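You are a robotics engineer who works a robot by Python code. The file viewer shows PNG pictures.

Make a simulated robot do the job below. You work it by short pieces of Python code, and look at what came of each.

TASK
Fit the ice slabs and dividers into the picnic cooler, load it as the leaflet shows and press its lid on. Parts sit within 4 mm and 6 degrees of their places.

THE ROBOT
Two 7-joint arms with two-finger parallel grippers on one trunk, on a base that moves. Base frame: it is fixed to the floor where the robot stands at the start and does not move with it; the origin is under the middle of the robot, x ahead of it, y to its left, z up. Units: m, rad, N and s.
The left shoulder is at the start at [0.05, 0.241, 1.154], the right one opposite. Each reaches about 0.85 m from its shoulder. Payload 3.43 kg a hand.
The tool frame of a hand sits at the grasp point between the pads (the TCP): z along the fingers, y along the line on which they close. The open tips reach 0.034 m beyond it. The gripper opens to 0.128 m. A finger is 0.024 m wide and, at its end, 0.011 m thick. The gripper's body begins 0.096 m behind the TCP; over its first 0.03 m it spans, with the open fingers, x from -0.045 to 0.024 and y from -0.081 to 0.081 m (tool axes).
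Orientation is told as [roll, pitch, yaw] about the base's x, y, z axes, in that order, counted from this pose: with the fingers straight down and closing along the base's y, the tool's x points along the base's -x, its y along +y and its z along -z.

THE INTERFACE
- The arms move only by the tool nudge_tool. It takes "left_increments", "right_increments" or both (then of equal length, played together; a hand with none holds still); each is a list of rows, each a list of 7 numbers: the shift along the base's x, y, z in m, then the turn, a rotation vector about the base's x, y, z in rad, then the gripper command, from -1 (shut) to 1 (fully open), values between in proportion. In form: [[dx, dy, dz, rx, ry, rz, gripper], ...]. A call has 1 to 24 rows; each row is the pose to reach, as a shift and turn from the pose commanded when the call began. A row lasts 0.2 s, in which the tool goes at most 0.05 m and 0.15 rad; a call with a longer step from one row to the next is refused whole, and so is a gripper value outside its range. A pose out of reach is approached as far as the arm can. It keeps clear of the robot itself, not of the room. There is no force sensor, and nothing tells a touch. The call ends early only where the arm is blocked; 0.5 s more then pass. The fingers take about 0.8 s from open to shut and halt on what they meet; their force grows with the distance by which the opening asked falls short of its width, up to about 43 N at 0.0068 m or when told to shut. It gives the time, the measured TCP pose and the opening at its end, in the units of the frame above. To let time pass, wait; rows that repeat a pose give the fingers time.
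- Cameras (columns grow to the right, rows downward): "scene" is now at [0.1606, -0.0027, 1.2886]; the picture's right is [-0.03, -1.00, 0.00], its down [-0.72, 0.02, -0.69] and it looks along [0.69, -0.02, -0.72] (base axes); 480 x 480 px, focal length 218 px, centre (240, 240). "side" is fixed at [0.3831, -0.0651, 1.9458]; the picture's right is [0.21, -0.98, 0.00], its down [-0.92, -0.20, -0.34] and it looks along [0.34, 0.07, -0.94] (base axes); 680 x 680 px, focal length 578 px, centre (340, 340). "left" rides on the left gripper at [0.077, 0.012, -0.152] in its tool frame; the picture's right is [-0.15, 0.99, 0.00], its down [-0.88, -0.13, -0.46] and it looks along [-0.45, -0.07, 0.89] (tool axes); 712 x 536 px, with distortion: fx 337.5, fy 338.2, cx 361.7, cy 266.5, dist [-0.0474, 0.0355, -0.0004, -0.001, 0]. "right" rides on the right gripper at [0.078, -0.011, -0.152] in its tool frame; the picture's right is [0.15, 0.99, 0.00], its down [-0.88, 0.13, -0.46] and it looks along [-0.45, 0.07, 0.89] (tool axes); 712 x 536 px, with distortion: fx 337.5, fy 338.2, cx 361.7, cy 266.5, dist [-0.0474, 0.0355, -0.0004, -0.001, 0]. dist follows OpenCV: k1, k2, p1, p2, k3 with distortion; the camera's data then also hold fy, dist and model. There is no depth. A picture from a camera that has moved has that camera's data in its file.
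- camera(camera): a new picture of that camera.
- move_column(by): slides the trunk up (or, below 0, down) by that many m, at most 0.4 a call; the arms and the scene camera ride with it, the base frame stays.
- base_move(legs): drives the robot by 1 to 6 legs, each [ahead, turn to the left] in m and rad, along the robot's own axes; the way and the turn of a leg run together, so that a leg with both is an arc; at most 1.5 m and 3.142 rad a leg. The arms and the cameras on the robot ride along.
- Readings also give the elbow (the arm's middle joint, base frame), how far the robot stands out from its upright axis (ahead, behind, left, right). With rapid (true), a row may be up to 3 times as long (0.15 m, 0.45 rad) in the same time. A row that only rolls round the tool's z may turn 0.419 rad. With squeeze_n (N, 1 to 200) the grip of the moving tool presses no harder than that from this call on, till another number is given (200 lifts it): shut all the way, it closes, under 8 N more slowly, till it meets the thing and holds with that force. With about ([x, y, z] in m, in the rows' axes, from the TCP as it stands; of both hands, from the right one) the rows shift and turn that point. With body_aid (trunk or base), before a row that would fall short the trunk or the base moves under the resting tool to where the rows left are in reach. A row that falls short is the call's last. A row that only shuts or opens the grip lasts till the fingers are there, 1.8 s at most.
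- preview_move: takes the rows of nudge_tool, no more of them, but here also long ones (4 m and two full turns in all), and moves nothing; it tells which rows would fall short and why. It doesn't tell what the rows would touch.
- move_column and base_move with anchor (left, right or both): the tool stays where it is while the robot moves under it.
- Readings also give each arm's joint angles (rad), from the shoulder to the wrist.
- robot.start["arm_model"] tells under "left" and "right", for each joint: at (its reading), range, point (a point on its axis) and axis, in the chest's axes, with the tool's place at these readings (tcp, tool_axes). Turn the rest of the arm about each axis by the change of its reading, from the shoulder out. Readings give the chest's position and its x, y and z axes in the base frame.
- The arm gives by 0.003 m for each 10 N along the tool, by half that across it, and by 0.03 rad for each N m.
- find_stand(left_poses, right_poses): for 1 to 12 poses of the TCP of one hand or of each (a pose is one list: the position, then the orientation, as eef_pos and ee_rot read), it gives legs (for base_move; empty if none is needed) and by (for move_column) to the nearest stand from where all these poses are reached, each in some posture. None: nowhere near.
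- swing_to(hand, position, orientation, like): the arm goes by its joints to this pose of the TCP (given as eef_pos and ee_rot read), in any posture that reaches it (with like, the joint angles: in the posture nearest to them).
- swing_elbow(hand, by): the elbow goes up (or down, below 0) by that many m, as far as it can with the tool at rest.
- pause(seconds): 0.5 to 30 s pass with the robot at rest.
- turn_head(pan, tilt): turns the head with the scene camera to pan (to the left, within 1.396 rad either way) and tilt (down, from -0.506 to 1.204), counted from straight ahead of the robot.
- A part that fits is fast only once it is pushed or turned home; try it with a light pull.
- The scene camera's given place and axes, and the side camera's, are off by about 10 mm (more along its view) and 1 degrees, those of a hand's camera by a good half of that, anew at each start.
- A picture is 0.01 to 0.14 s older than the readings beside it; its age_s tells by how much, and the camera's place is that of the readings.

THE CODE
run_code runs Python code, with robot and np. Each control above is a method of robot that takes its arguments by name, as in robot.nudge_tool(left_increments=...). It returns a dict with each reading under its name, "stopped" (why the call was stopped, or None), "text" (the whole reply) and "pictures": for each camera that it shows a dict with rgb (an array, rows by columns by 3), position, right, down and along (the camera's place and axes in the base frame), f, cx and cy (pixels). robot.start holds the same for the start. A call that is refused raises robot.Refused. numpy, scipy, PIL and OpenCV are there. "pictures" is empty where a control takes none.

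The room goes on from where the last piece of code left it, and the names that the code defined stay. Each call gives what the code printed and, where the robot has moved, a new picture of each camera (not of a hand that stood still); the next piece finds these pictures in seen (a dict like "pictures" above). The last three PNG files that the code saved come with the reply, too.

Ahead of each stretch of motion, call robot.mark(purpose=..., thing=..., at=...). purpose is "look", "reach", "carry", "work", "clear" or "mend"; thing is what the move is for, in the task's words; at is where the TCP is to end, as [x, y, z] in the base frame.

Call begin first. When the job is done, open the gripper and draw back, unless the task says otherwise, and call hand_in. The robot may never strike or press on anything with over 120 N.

Request:
begin()

```text
The code runs in /workdir/runs/start0.
clock: 0.0
left_eef_pos: [0.4255, 0.1196, 1.1388]
left_ee_rot: [-0.001, 0.001, 0.003]
left_width: 0.128
left_joint angles: [1.925, 0.496, -1.326, 1.609, -1.218, 1.955, -1.918]
left_elbow: [0.3119, 0.3719, 1.2567]
right_eef_pos: [0.3119, -0.2033, 1.1155]
right_ee_rot: [0.002, -0.001, 0.001]
right_width: 0.1283
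right_joint angles: [-0.204, 2.459, 0.707, 2.131, -0.66, 1.374, -2.251]
right_elbow: [0.1168, -0.4254, 1.3937]
trunk travel left (down, up): [-0.325, 0.076]
robot x, y, heading: [0.005, -0.001, -0.002]
stands out: [0.469, 0.28, 0.438, 0.498]
chest position: [0.0013, -0.0003, 1.154]
chest axes: [[1.0, 0.0, 0.0], [0.0, 1.0, 0.0], [0.0, 0.0, 1.0]]
head pan, tilt: [-0.03, 0.81]
at 0 s; pictures: scene, right, left, side
```

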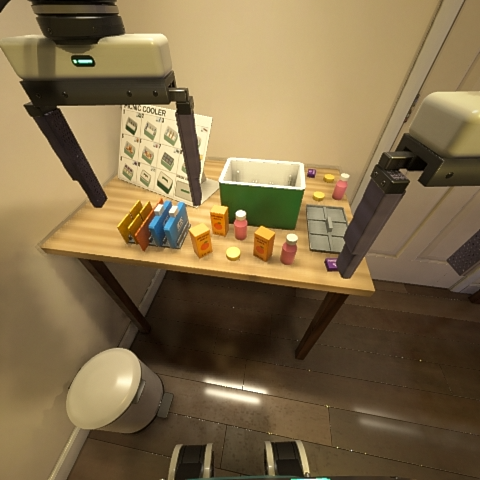

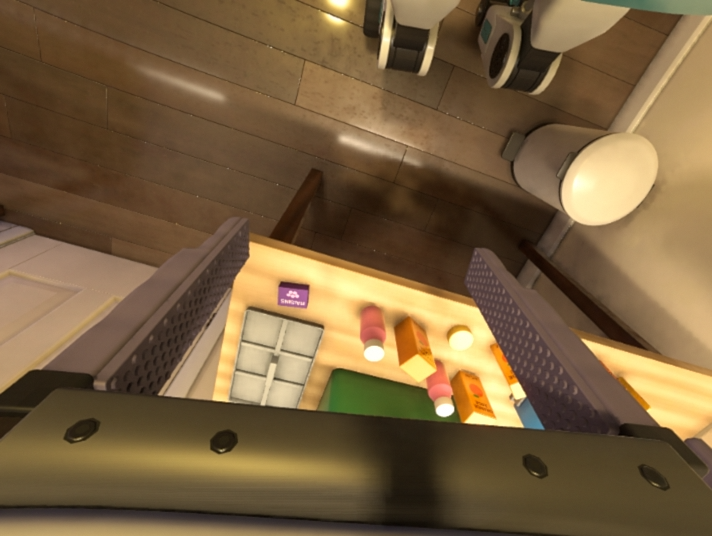

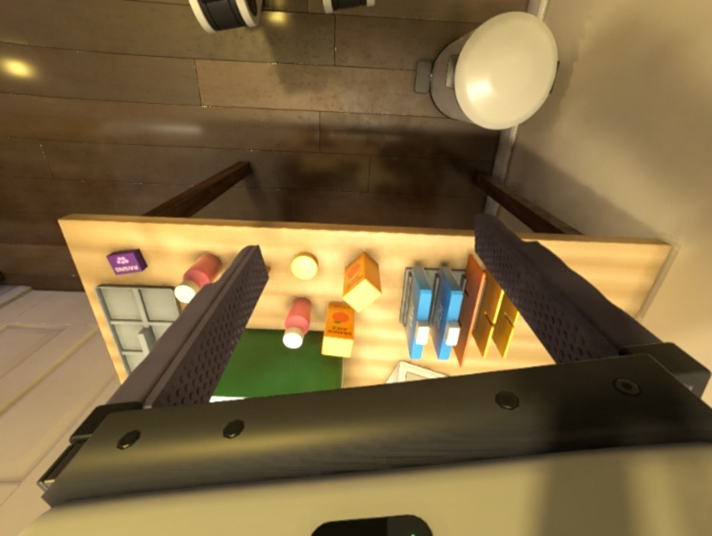

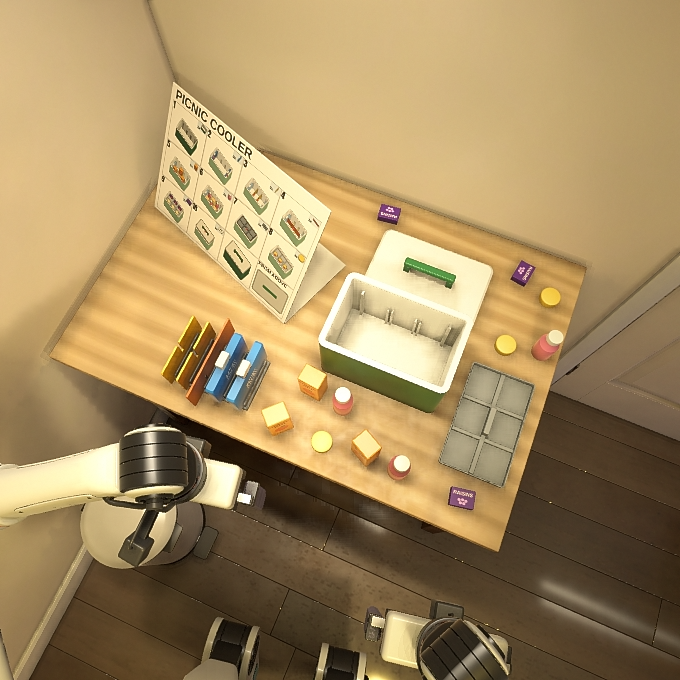

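```python
from PIL import Image
import cv2, json
S=robot.start
print(S.keys())
print(S['text'])
for k,v in S['pictures'].items():
    print(k,{a:(b if a!='rgb' else b.shape) for a,b in v.items()})
    Image.fromarray(v['rgb']).save(f'start_{k}.png')
print(S['arm_model'])
def crop(img,box,sc,name,interp=cv2.INTER_CUBIC):
    x0,y0,x1,y1=box
    c=cv2.resize(img[y0:y1,x0:x1],None,fx=sc,fy=sc,interpolation=interp)
    Image.fromarray(c).save(name)
    return c
crop(S['pictures']['side']['rgb'],(140,70,350,330),5,'a.png')
crop(S['pictures']['scene']['rgb'],(100,90,380,290),4,'b.png')
crop(S['pictures']['side']['rgb'],(150,190,600,530),3,'c.png')
```

```text
dict_keys(['stopped', 'text', 'clock', 'left_eef_pos', 'left_ee_rot', 'left_width', 'left_joint angles', 'left_elbow', 'right_eef_pos', 'right_ee_rot', 'right_width', 'right_joint angles', 'right_elbow', 'trunk travel left (down, up)', 'robot x, y, heading', 'stands out', 'chest position', 'chest axes', 'head pan, tilt', 'pictures', 'arm_model'])
clock: 0.0
left_eef_pos: [0.4255, 0.1196, 1.1388]
left_ee_rot: [-0.001, 0.001, 0.003]
left_width: 0.128
left_joint angles: [1.925, 0.496, -1.326, 1.609, -1.218, 1.955, -1.918]
left_elbow: [0.3119, 0.3719, 1.2567]
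right_eef_pos: [0.3119, -0.2033, 1.1155]
right_ee_rot: [0.002, -0.001, 0.001]
right_width: 0.1283
right_joint angles: [-0.204, 2.459, 0.707, 2.131, -0.66, 1.374, -2.251]
right_elbow: [0.1168, -0.4254, 1.3937]
trunk travel left (down, up): [-0.325, 0.076]
robot x, y, heading: [0.005, -0.001, -0.002]
stands out: [0.469, 0.28, 0.438, 0.498]
chest position: [0.0013, -0.0003, 1.154]
chest axes: [[1.0, 0.0, 0.0], [0.0, 1.0, 0.0], [0.0, 0.0, 1.0]]
head pan, tilt: [-0.03, 0.81]
scene {'position': array([ 0.1606, -0.0027,  1.2886]), 'right': array([-0.0299, -0.9996,  0.    ]), 'down': array([-0.7236,  0.0216, -0.6898]), 'along': array([ 0.6895, -0.0206, -0.724 ]), 'f': 217.8, 'cx': 240.0, 'cy': 240.0, 'age_s': 0.048, 'rgb': (480, 480, 3)}
right {'position': array([ 0.2334, -0.2155,  1.2668]), 'right': array([-0.1476,  0.9891,  0.0012]), 'down': array([0.8803, 0.1308, 0.456 ]), 'along': array([ 0.4508,  0.0683, -0.89  ]), 'f': 337.5, 'cx': 361.7, 'cy': 266.5, 'fy': 338.2, 'dist': array([-0.0474,  0.0355, -0.0004, -0.001 ,  0.    ]), 'model': 'radial', 'age_s': 0.027, 'rgb': (536, 712, 3)}
left {'position': array([0.3471, 0.1299, 1.2901]), 'right': array([1.455e-01, 9.894e-01, 3.000e-04]), 'down': array([ 0.8802, -0.1296,  0.4565]), 'along': array([ 0.4516, -0.0662, -0.8897]), 'f': 337.5, 'cx': 361.7, 'cy': 266.5, 'fy': 338.2, 'dist': array([-0.0474,  0.0355, -0.0004, -0.001 ,  0.    ]), 'model': 'radial', 'age_s': 0.049, 'rgb': (536, 712, 3)}
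side {'position': array([ 0.3831, -0.0651,  1.9458]), 'right': array([ 0.2113, -0.9774,  0.    ]), 'down': array([-0.9175, -0.1984, -0.3446]), 'along': array([ 0.3368,  0.0728, -0.9387]), 'f': 577.8, 'cx': 340.0, 'cy': 340.0, 'age_s': 0.099, 'rgb': (680, 680, 3)}
{'left': {'at': [1.92545, 0.49498, -1.32575, 1.60919, -1.21789, 1.95529, -1.91742], 'range': [[-1.15192, 2.96706], [-0.40143, 2.56563], [-2.56563, 2.56563], [0.03491, 2.51327], [-2.86234, 2.86234], [-2.00713, 2.00713], [-3.00197, 3.00197]], 'point': [[0.05, 0.1767, 0.0], [0.05, 0.2411, 0.0], [0.1267, 0.2853, 0.0284], [0.3128, 0.3713, 0.1025], [0.3599, 0.2965, 0.1449], [0.4243, 0.1188, 0.2215], [0.4243, 0.1187, 0.1665]], 'axis': [[0.0, -1.0, 0.0], [-0.3472, 0.0, 0.9378], [-0.8252, -0.475, -0.3056], [0.4449, -0.2135, -0.8697], [-0.3159, 0.8713, -0.3755], [0.9401, 0.3408, -0.0001], [-0.0001, 0.0005, 1.0]], 'slides': [False, False, False, False, False, False, False], 'tcp': [0.4243, 0.1186, -0.0145], 'tool_axes': [[-1.0, -0.0011, -0.0001], [-0.0011, 1.0, -0.0005], [0.0001, -0.0005, -1.0]]}, 'right': {'at': [-0.2042, 2.45899, 0.70651, 2.1314, -0.65973, 1.37375, -2.25217], 'range': [[-1.15192, 2.96706], [-0.40143, 2.56563], [-2.56563, 2.56563], [0.03491, 2.51327], [-2.86234, 2.86234], [-2.00713, 2.00713], [-3.00197, 3.00197]], 'point': [[0.05, -0.1768, 0.0], [0.05, -0.2412, 0.0], [0.0646, -0.2998, 0.0707], [0.1153, -0.4266, 0.2405], [0.1861, -0.3588, 0.2373], [0.3121, -0.2034, 0.1975], [0.3121, -0.2033, 0.1425]], 'axis': [[0.0, -1.0, 0.0], [-0.9792, 0.0, 0.2027], [0.1573, -0.6309, 0.7598], [-0.5384, 0.5902, 0.6015], [0.6176, 0.762, -0.1949], [-0.7768, 0.6297, 0.0005], [0.0002, 0.001, -1.0]], 'slides': [False, False, False, False, False, False, False], 'tcp': [0.3121, -0.2031, -0.0385], 'tool_axes': [[-1.0, -0.0003, -0.0002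], [-0.0003, 1.0, 0.001], [0.0002, 0.001, -1.0]]}}
at 0 s; pictures: a.png, b.png, c.png
```

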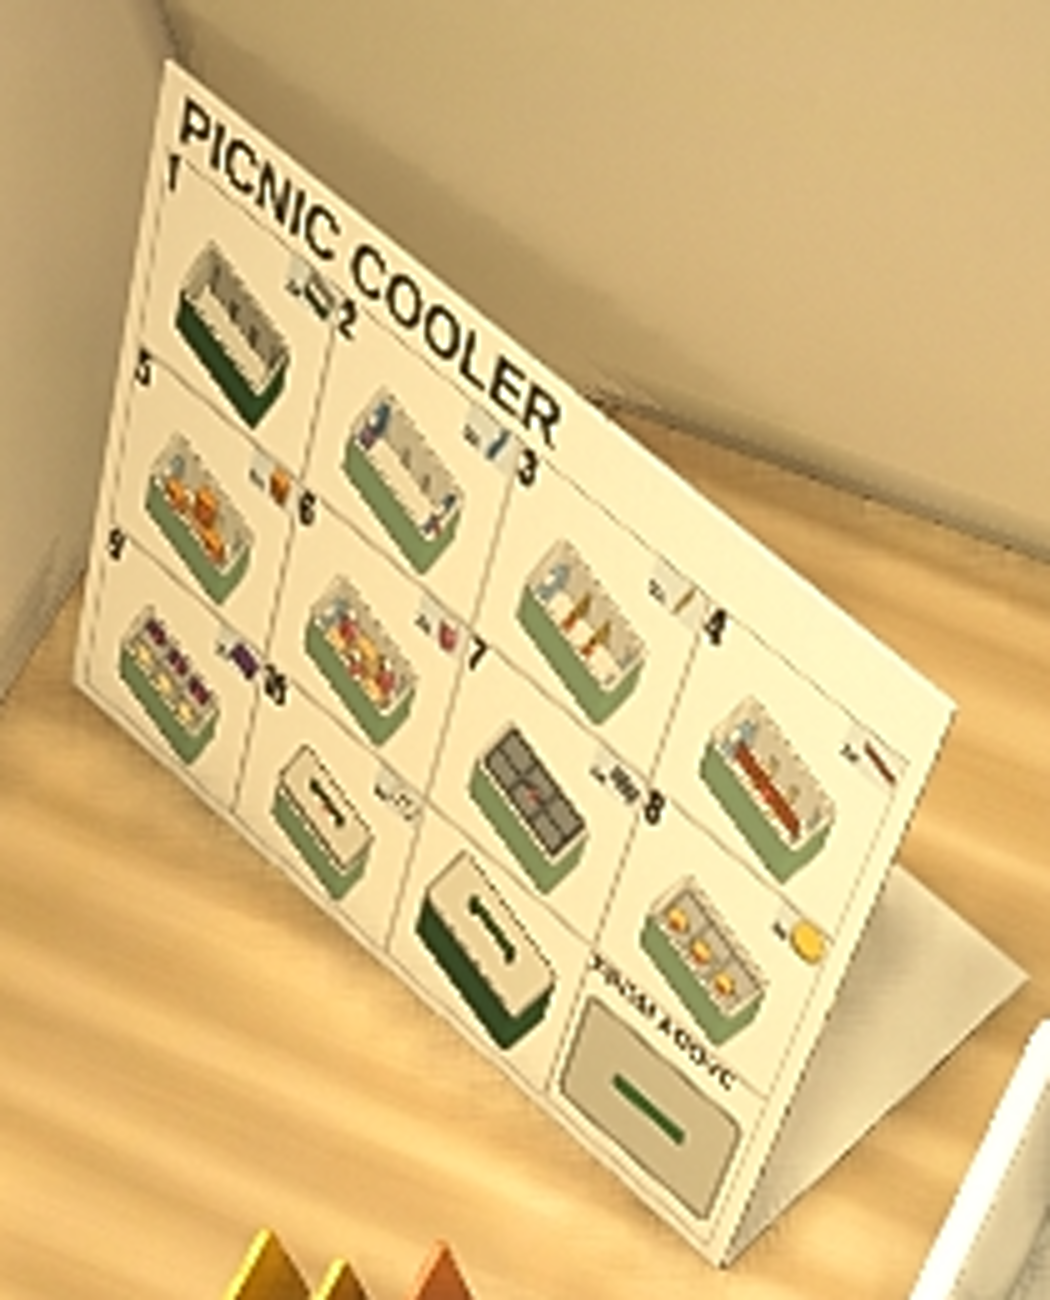

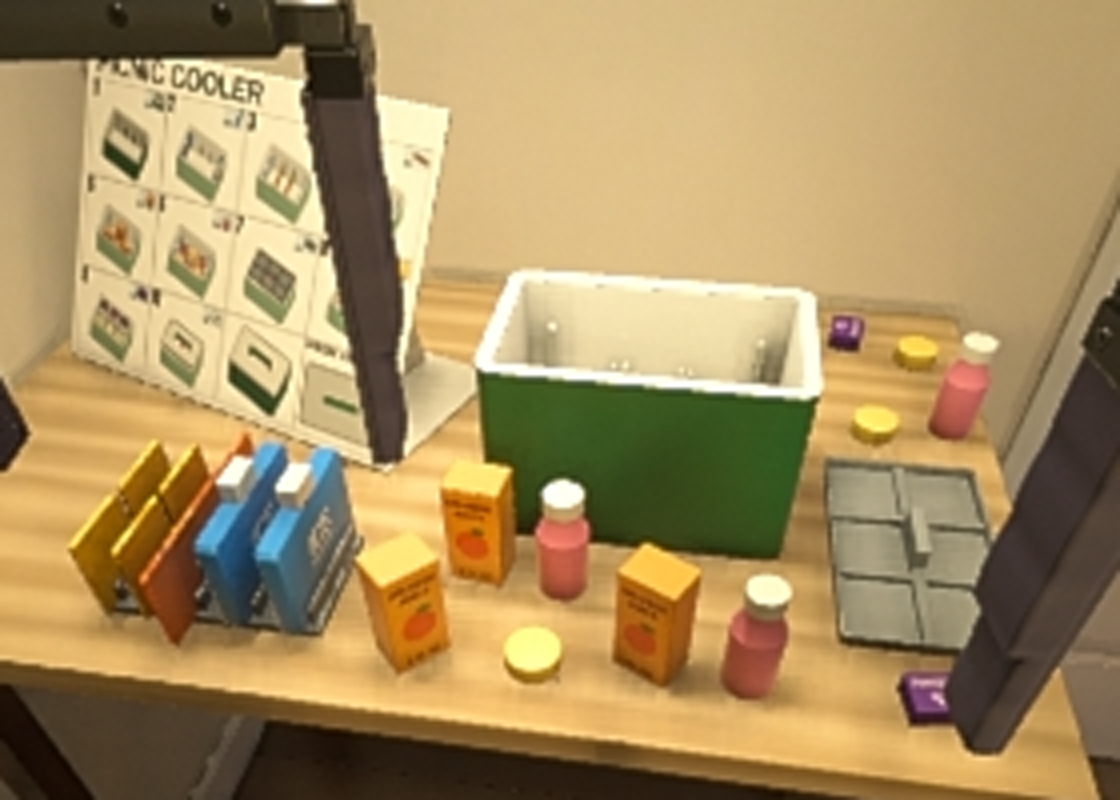

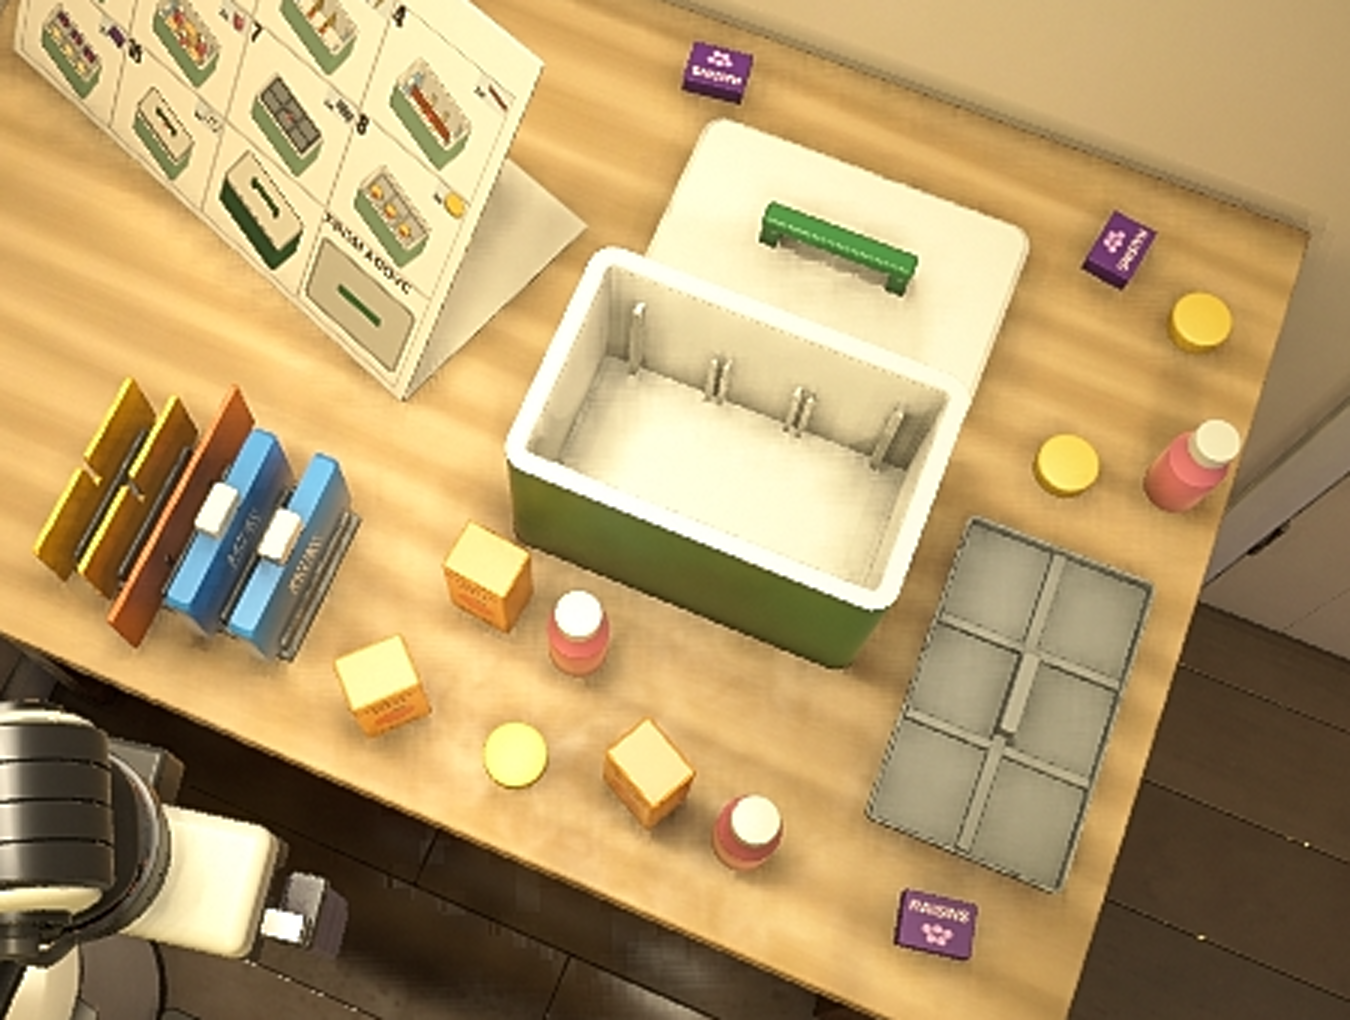

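```python
def snap(cam,n=6):
    ims=[]
    for i in range(n):
        r=robot.camera(camera=cam)
        p=r['pictures'][cam]
        ims.append(p['rgb'].astype(np.float32))
    q=dict(p); q['rgb']=np.clip(np.mean(ims,0),0,255).astype(np.uint8); q['f32']=np.mean(ims,0)
    return q
P0={c:snap(c,8) for c in ['side','scene','left','right']}
for c in P0: print(c,P0[c]['position'],P0[c]['along'])
src=np.float32([[140+168/5,70+60/5],[140+957/5,70+708/5],[140+722/5,70+1267/5],[140+72/5,70+685/5]])-0.4
dst=np.float32([[0,0],[1400,0],[1400,1150],[0,1150]])
H=cv2.getPerspectiveTransform(src,dst)
Image.fromarray(cv2.warpPerspective(P0['side']['rgb'],H,(1400,1150),flags=cv2.INTER_LANCZOS4)).save('a.png')
```

```text
side [ 0.3831 -0.0651  1.9458] [ 0.3368  0.0728 -0.9387]
scene [ 0.1606 -0.0027  1.2886] [ 0.6895 -0.0206 -0.724 ]
left [0.3471 0.1299 1.2901] [ 0.4516 -0.0662 -0.8897]
right [ 0.2334 -0.2155  1.2668] [ 0.4508  0.0683 -0.89  ]
at 0 s; pictures: a.png
```

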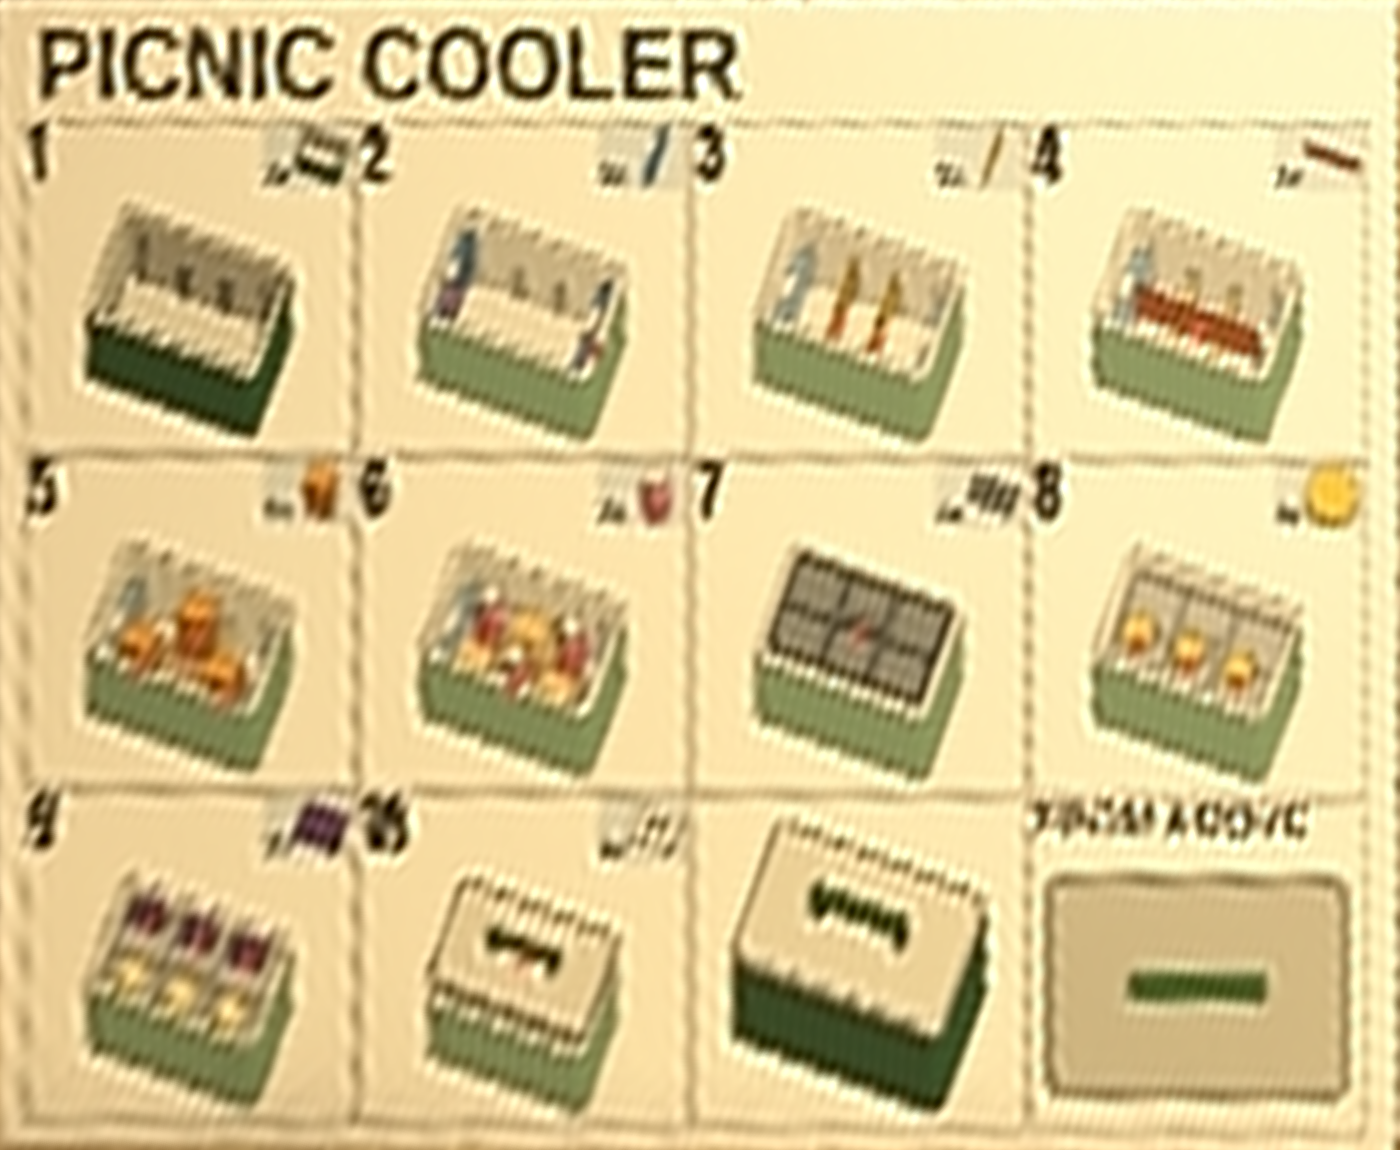

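```python
def gridcrop(img,box,sc,name,step=10,pts=None,interp=cv2.INTER_CUBIC,grid=True):
    x0,y0,x1,y1=box
    c=cv2.resize(np.ascontiguousarray(img[y0:y1,x0:x1]),None,fx=sc,fy=sc,interpolation=interp).copy()
    if grid:
        for x in range((x0//step+1)*step,x1,step):
            X=int((x-x0+0.5)*sc); cv2.line(c,(X,0),(X,8),(0,0,255),1)
            if x%(2*step)==0: cv2.putText(c,str(x),(X-14,22),0,0.45,(0,0,255),1)
        for y in range((y0//step+1)*step,y1,step):
            Y=int((y-y0+0.5)*sc); cv2.line(c,(0,Y),(8,Y),(0,0,255),1)
            if y%(2*step)==0: cv2.putText(c,str(y),(10,Y+4),0,0.45,(0,0,255),1)
    if pts is not None:
        for p in pts:
            cv2.drawMarker(c,(int(round((p[0]-x0+0.5)*sc)),int(round((p[1]-y0+0.5)*sc))),(255,0,0),cv2.MARKER_CROSS,9,1)
    if name: Image.fromarray(c).save(name)
    return c
gridcrop(P0['side']['rgb'],(150,300,290,420),8,'a.png')
gridcrop(P0['left']['rgb'],(390,240,530,380),8,'b.png')
gridcrop(P0['scene']['rgb'],(105,185,225,265),10,'c.png')
```

```text
at 0 s; pictures: a.png, b.png, c.png
```

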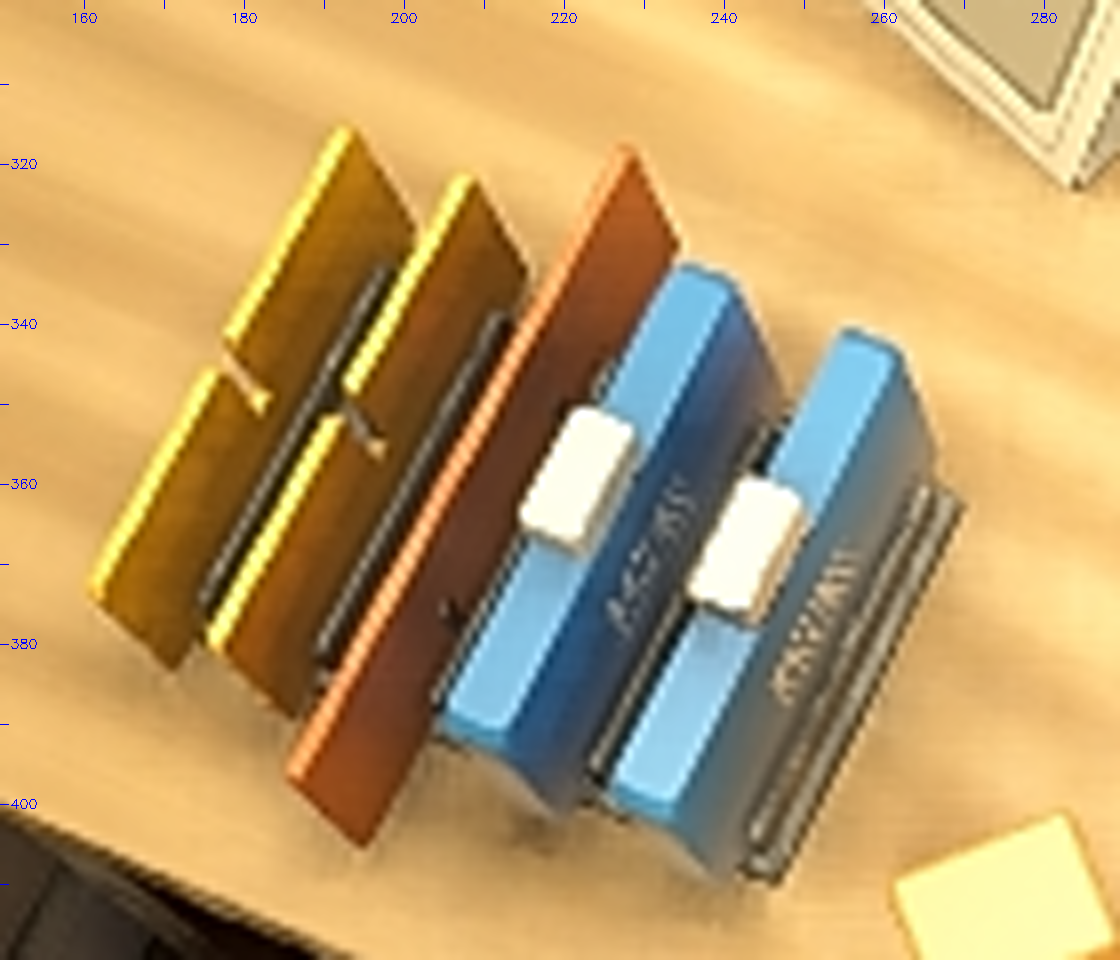

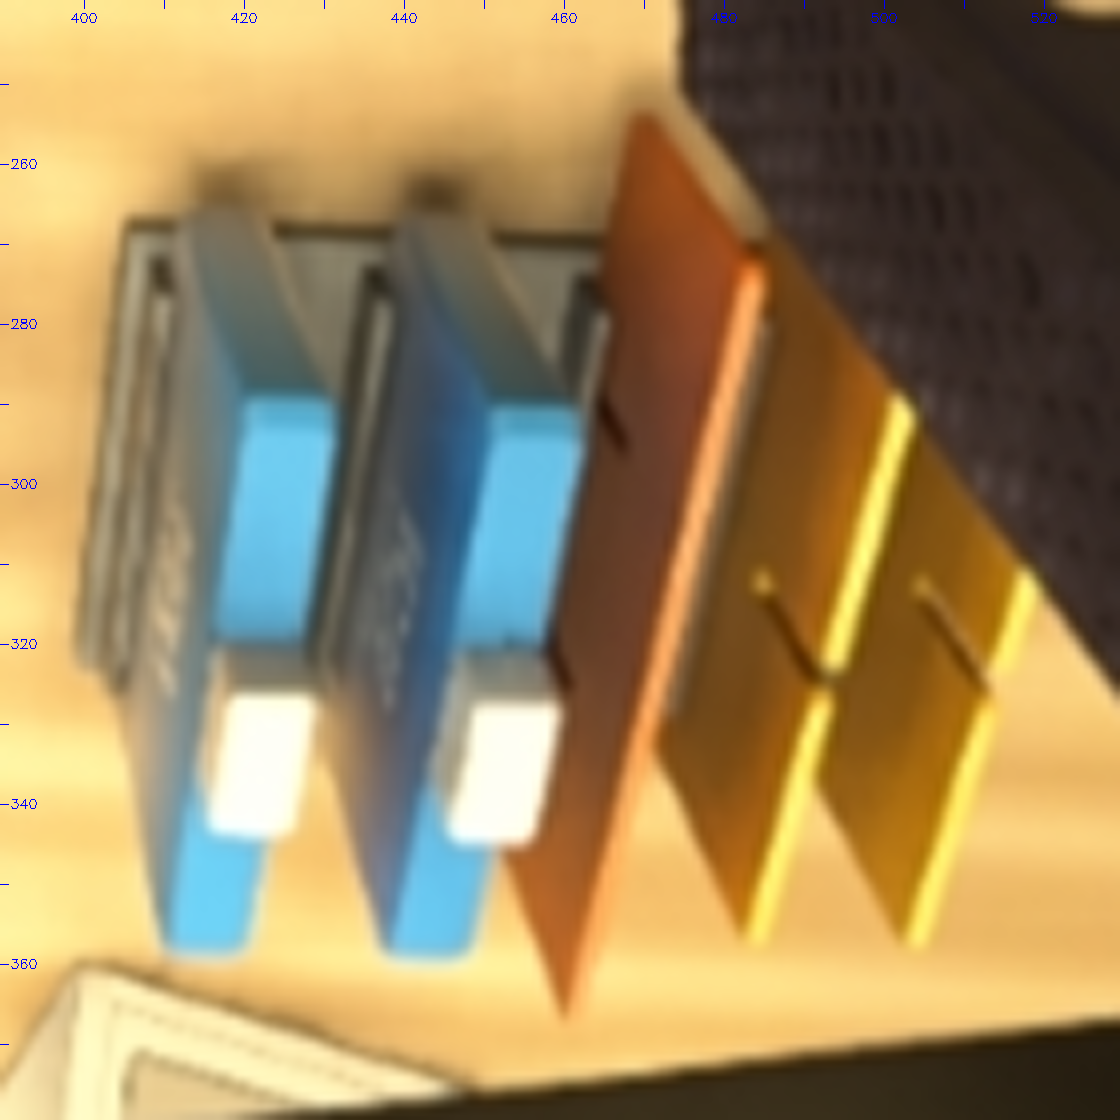

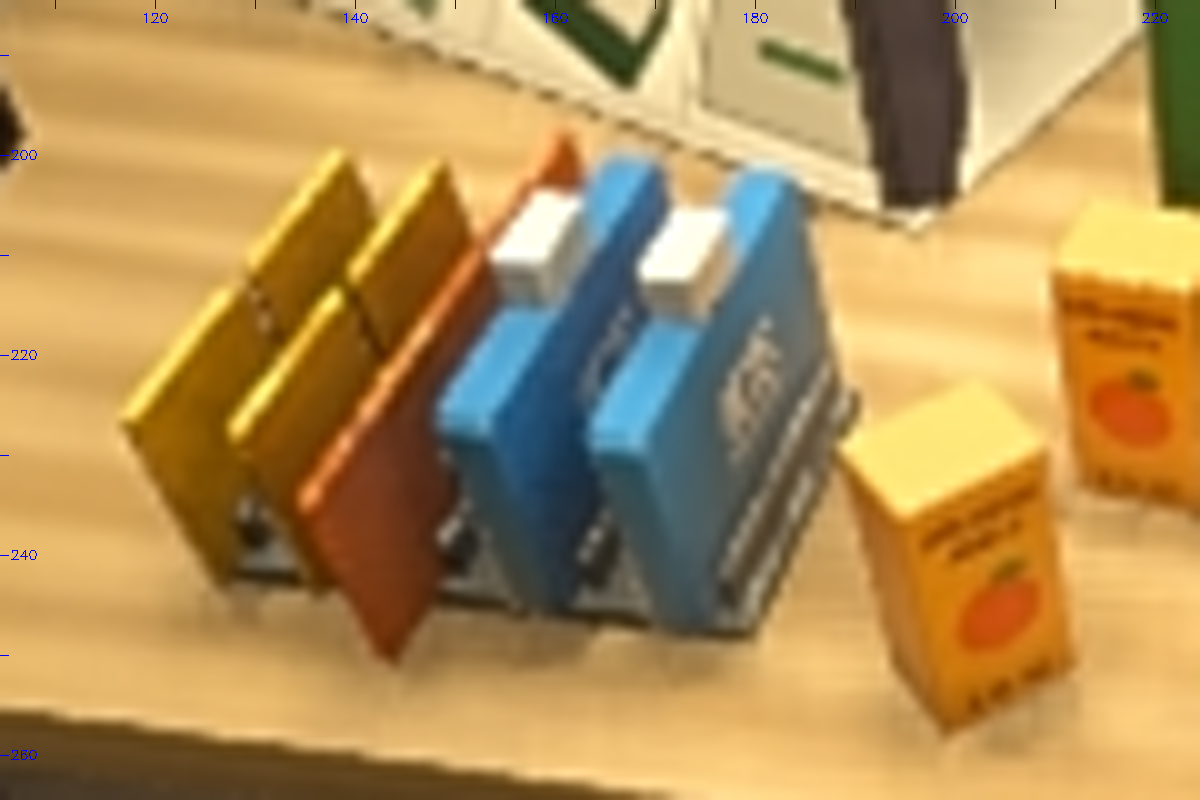

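```python
gridcrop(P0['side']['rgb'],(305,220,505,420),6,'a.png')
gridcrop(P0['scene']['rgb'],(205,145,365,285),8,'b.png')
gridcrop(P0['side']['rgb'],(250,350,490,520),5,'c.png')
```

```text
at 0 s; pictures: a.png, b.png, c.png
```

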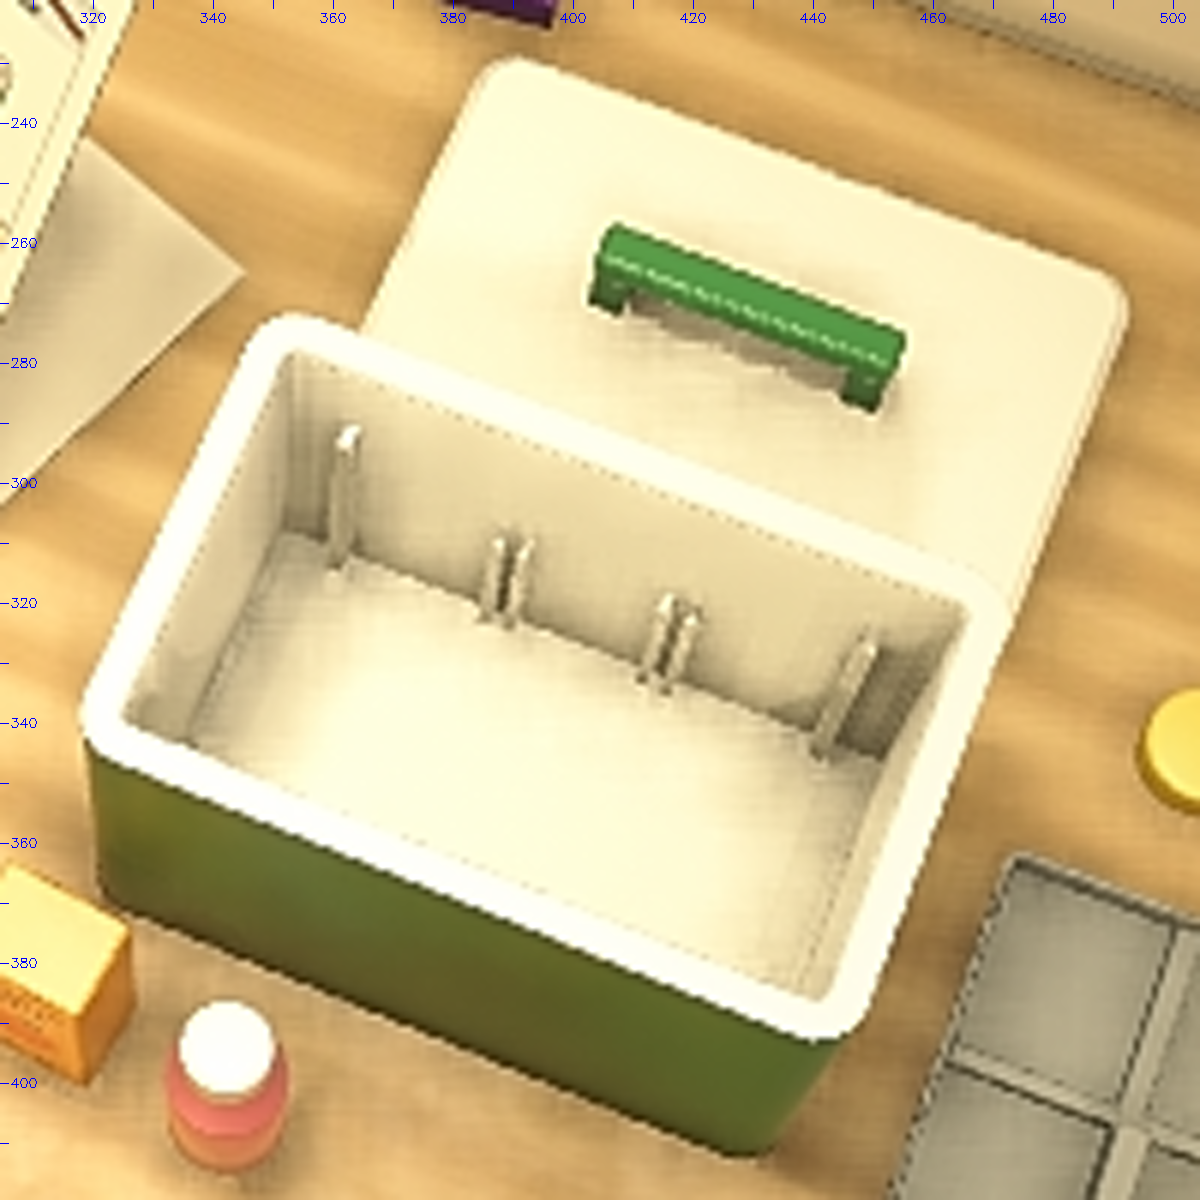

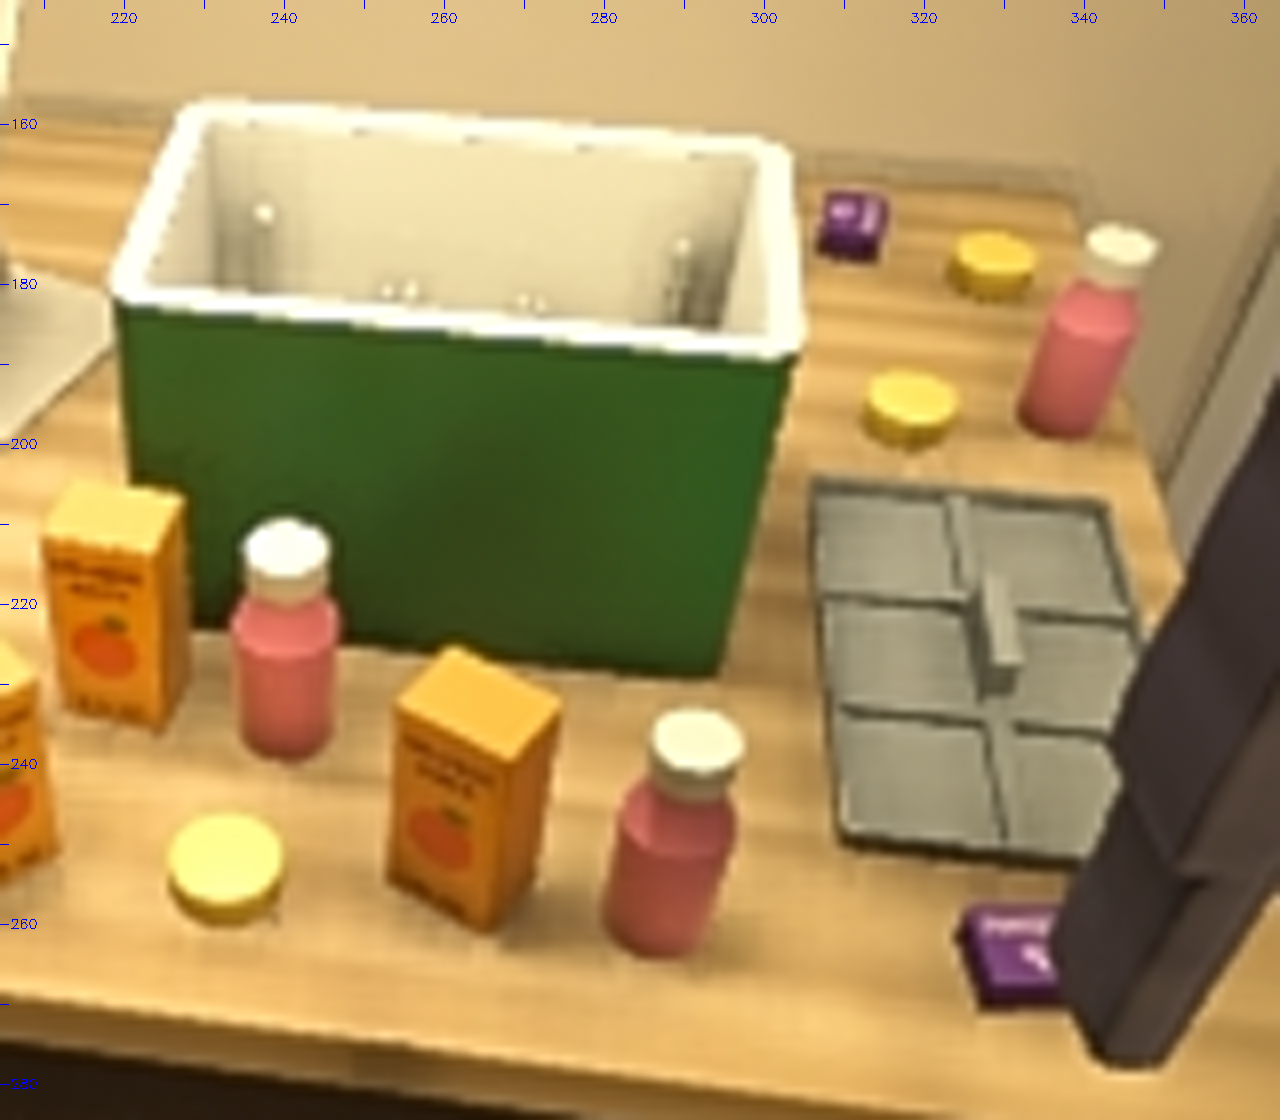

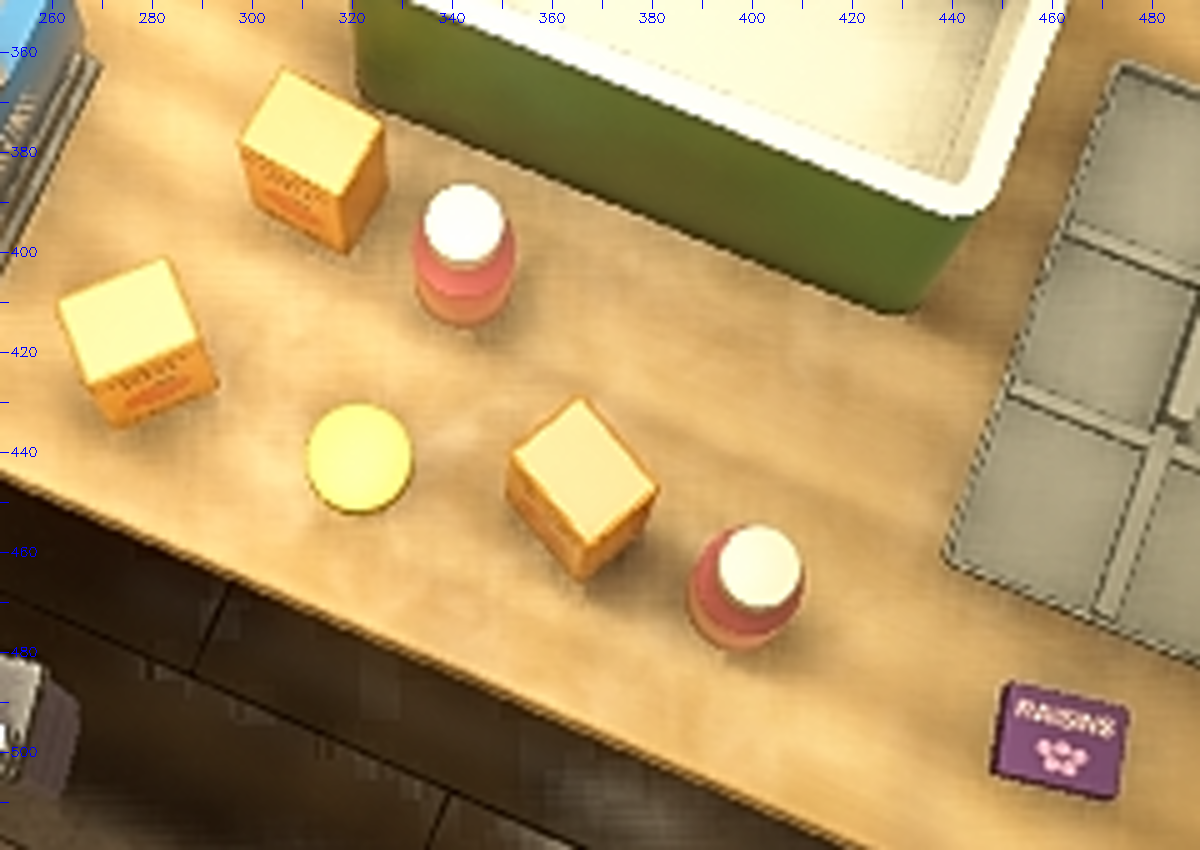

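```python
gridcrop(P0['left']['rgb'],(40,200,280,410),5,'a.png')
gridcrop(P0['left']['rgb'],(260,230,420,400),7,'b.png')
gridcrop(P0['right']['rgb'],(215,220,515,430),4,'c.png')
```

```text
at 0 s; pictures: a.png, b.png, c.png
```

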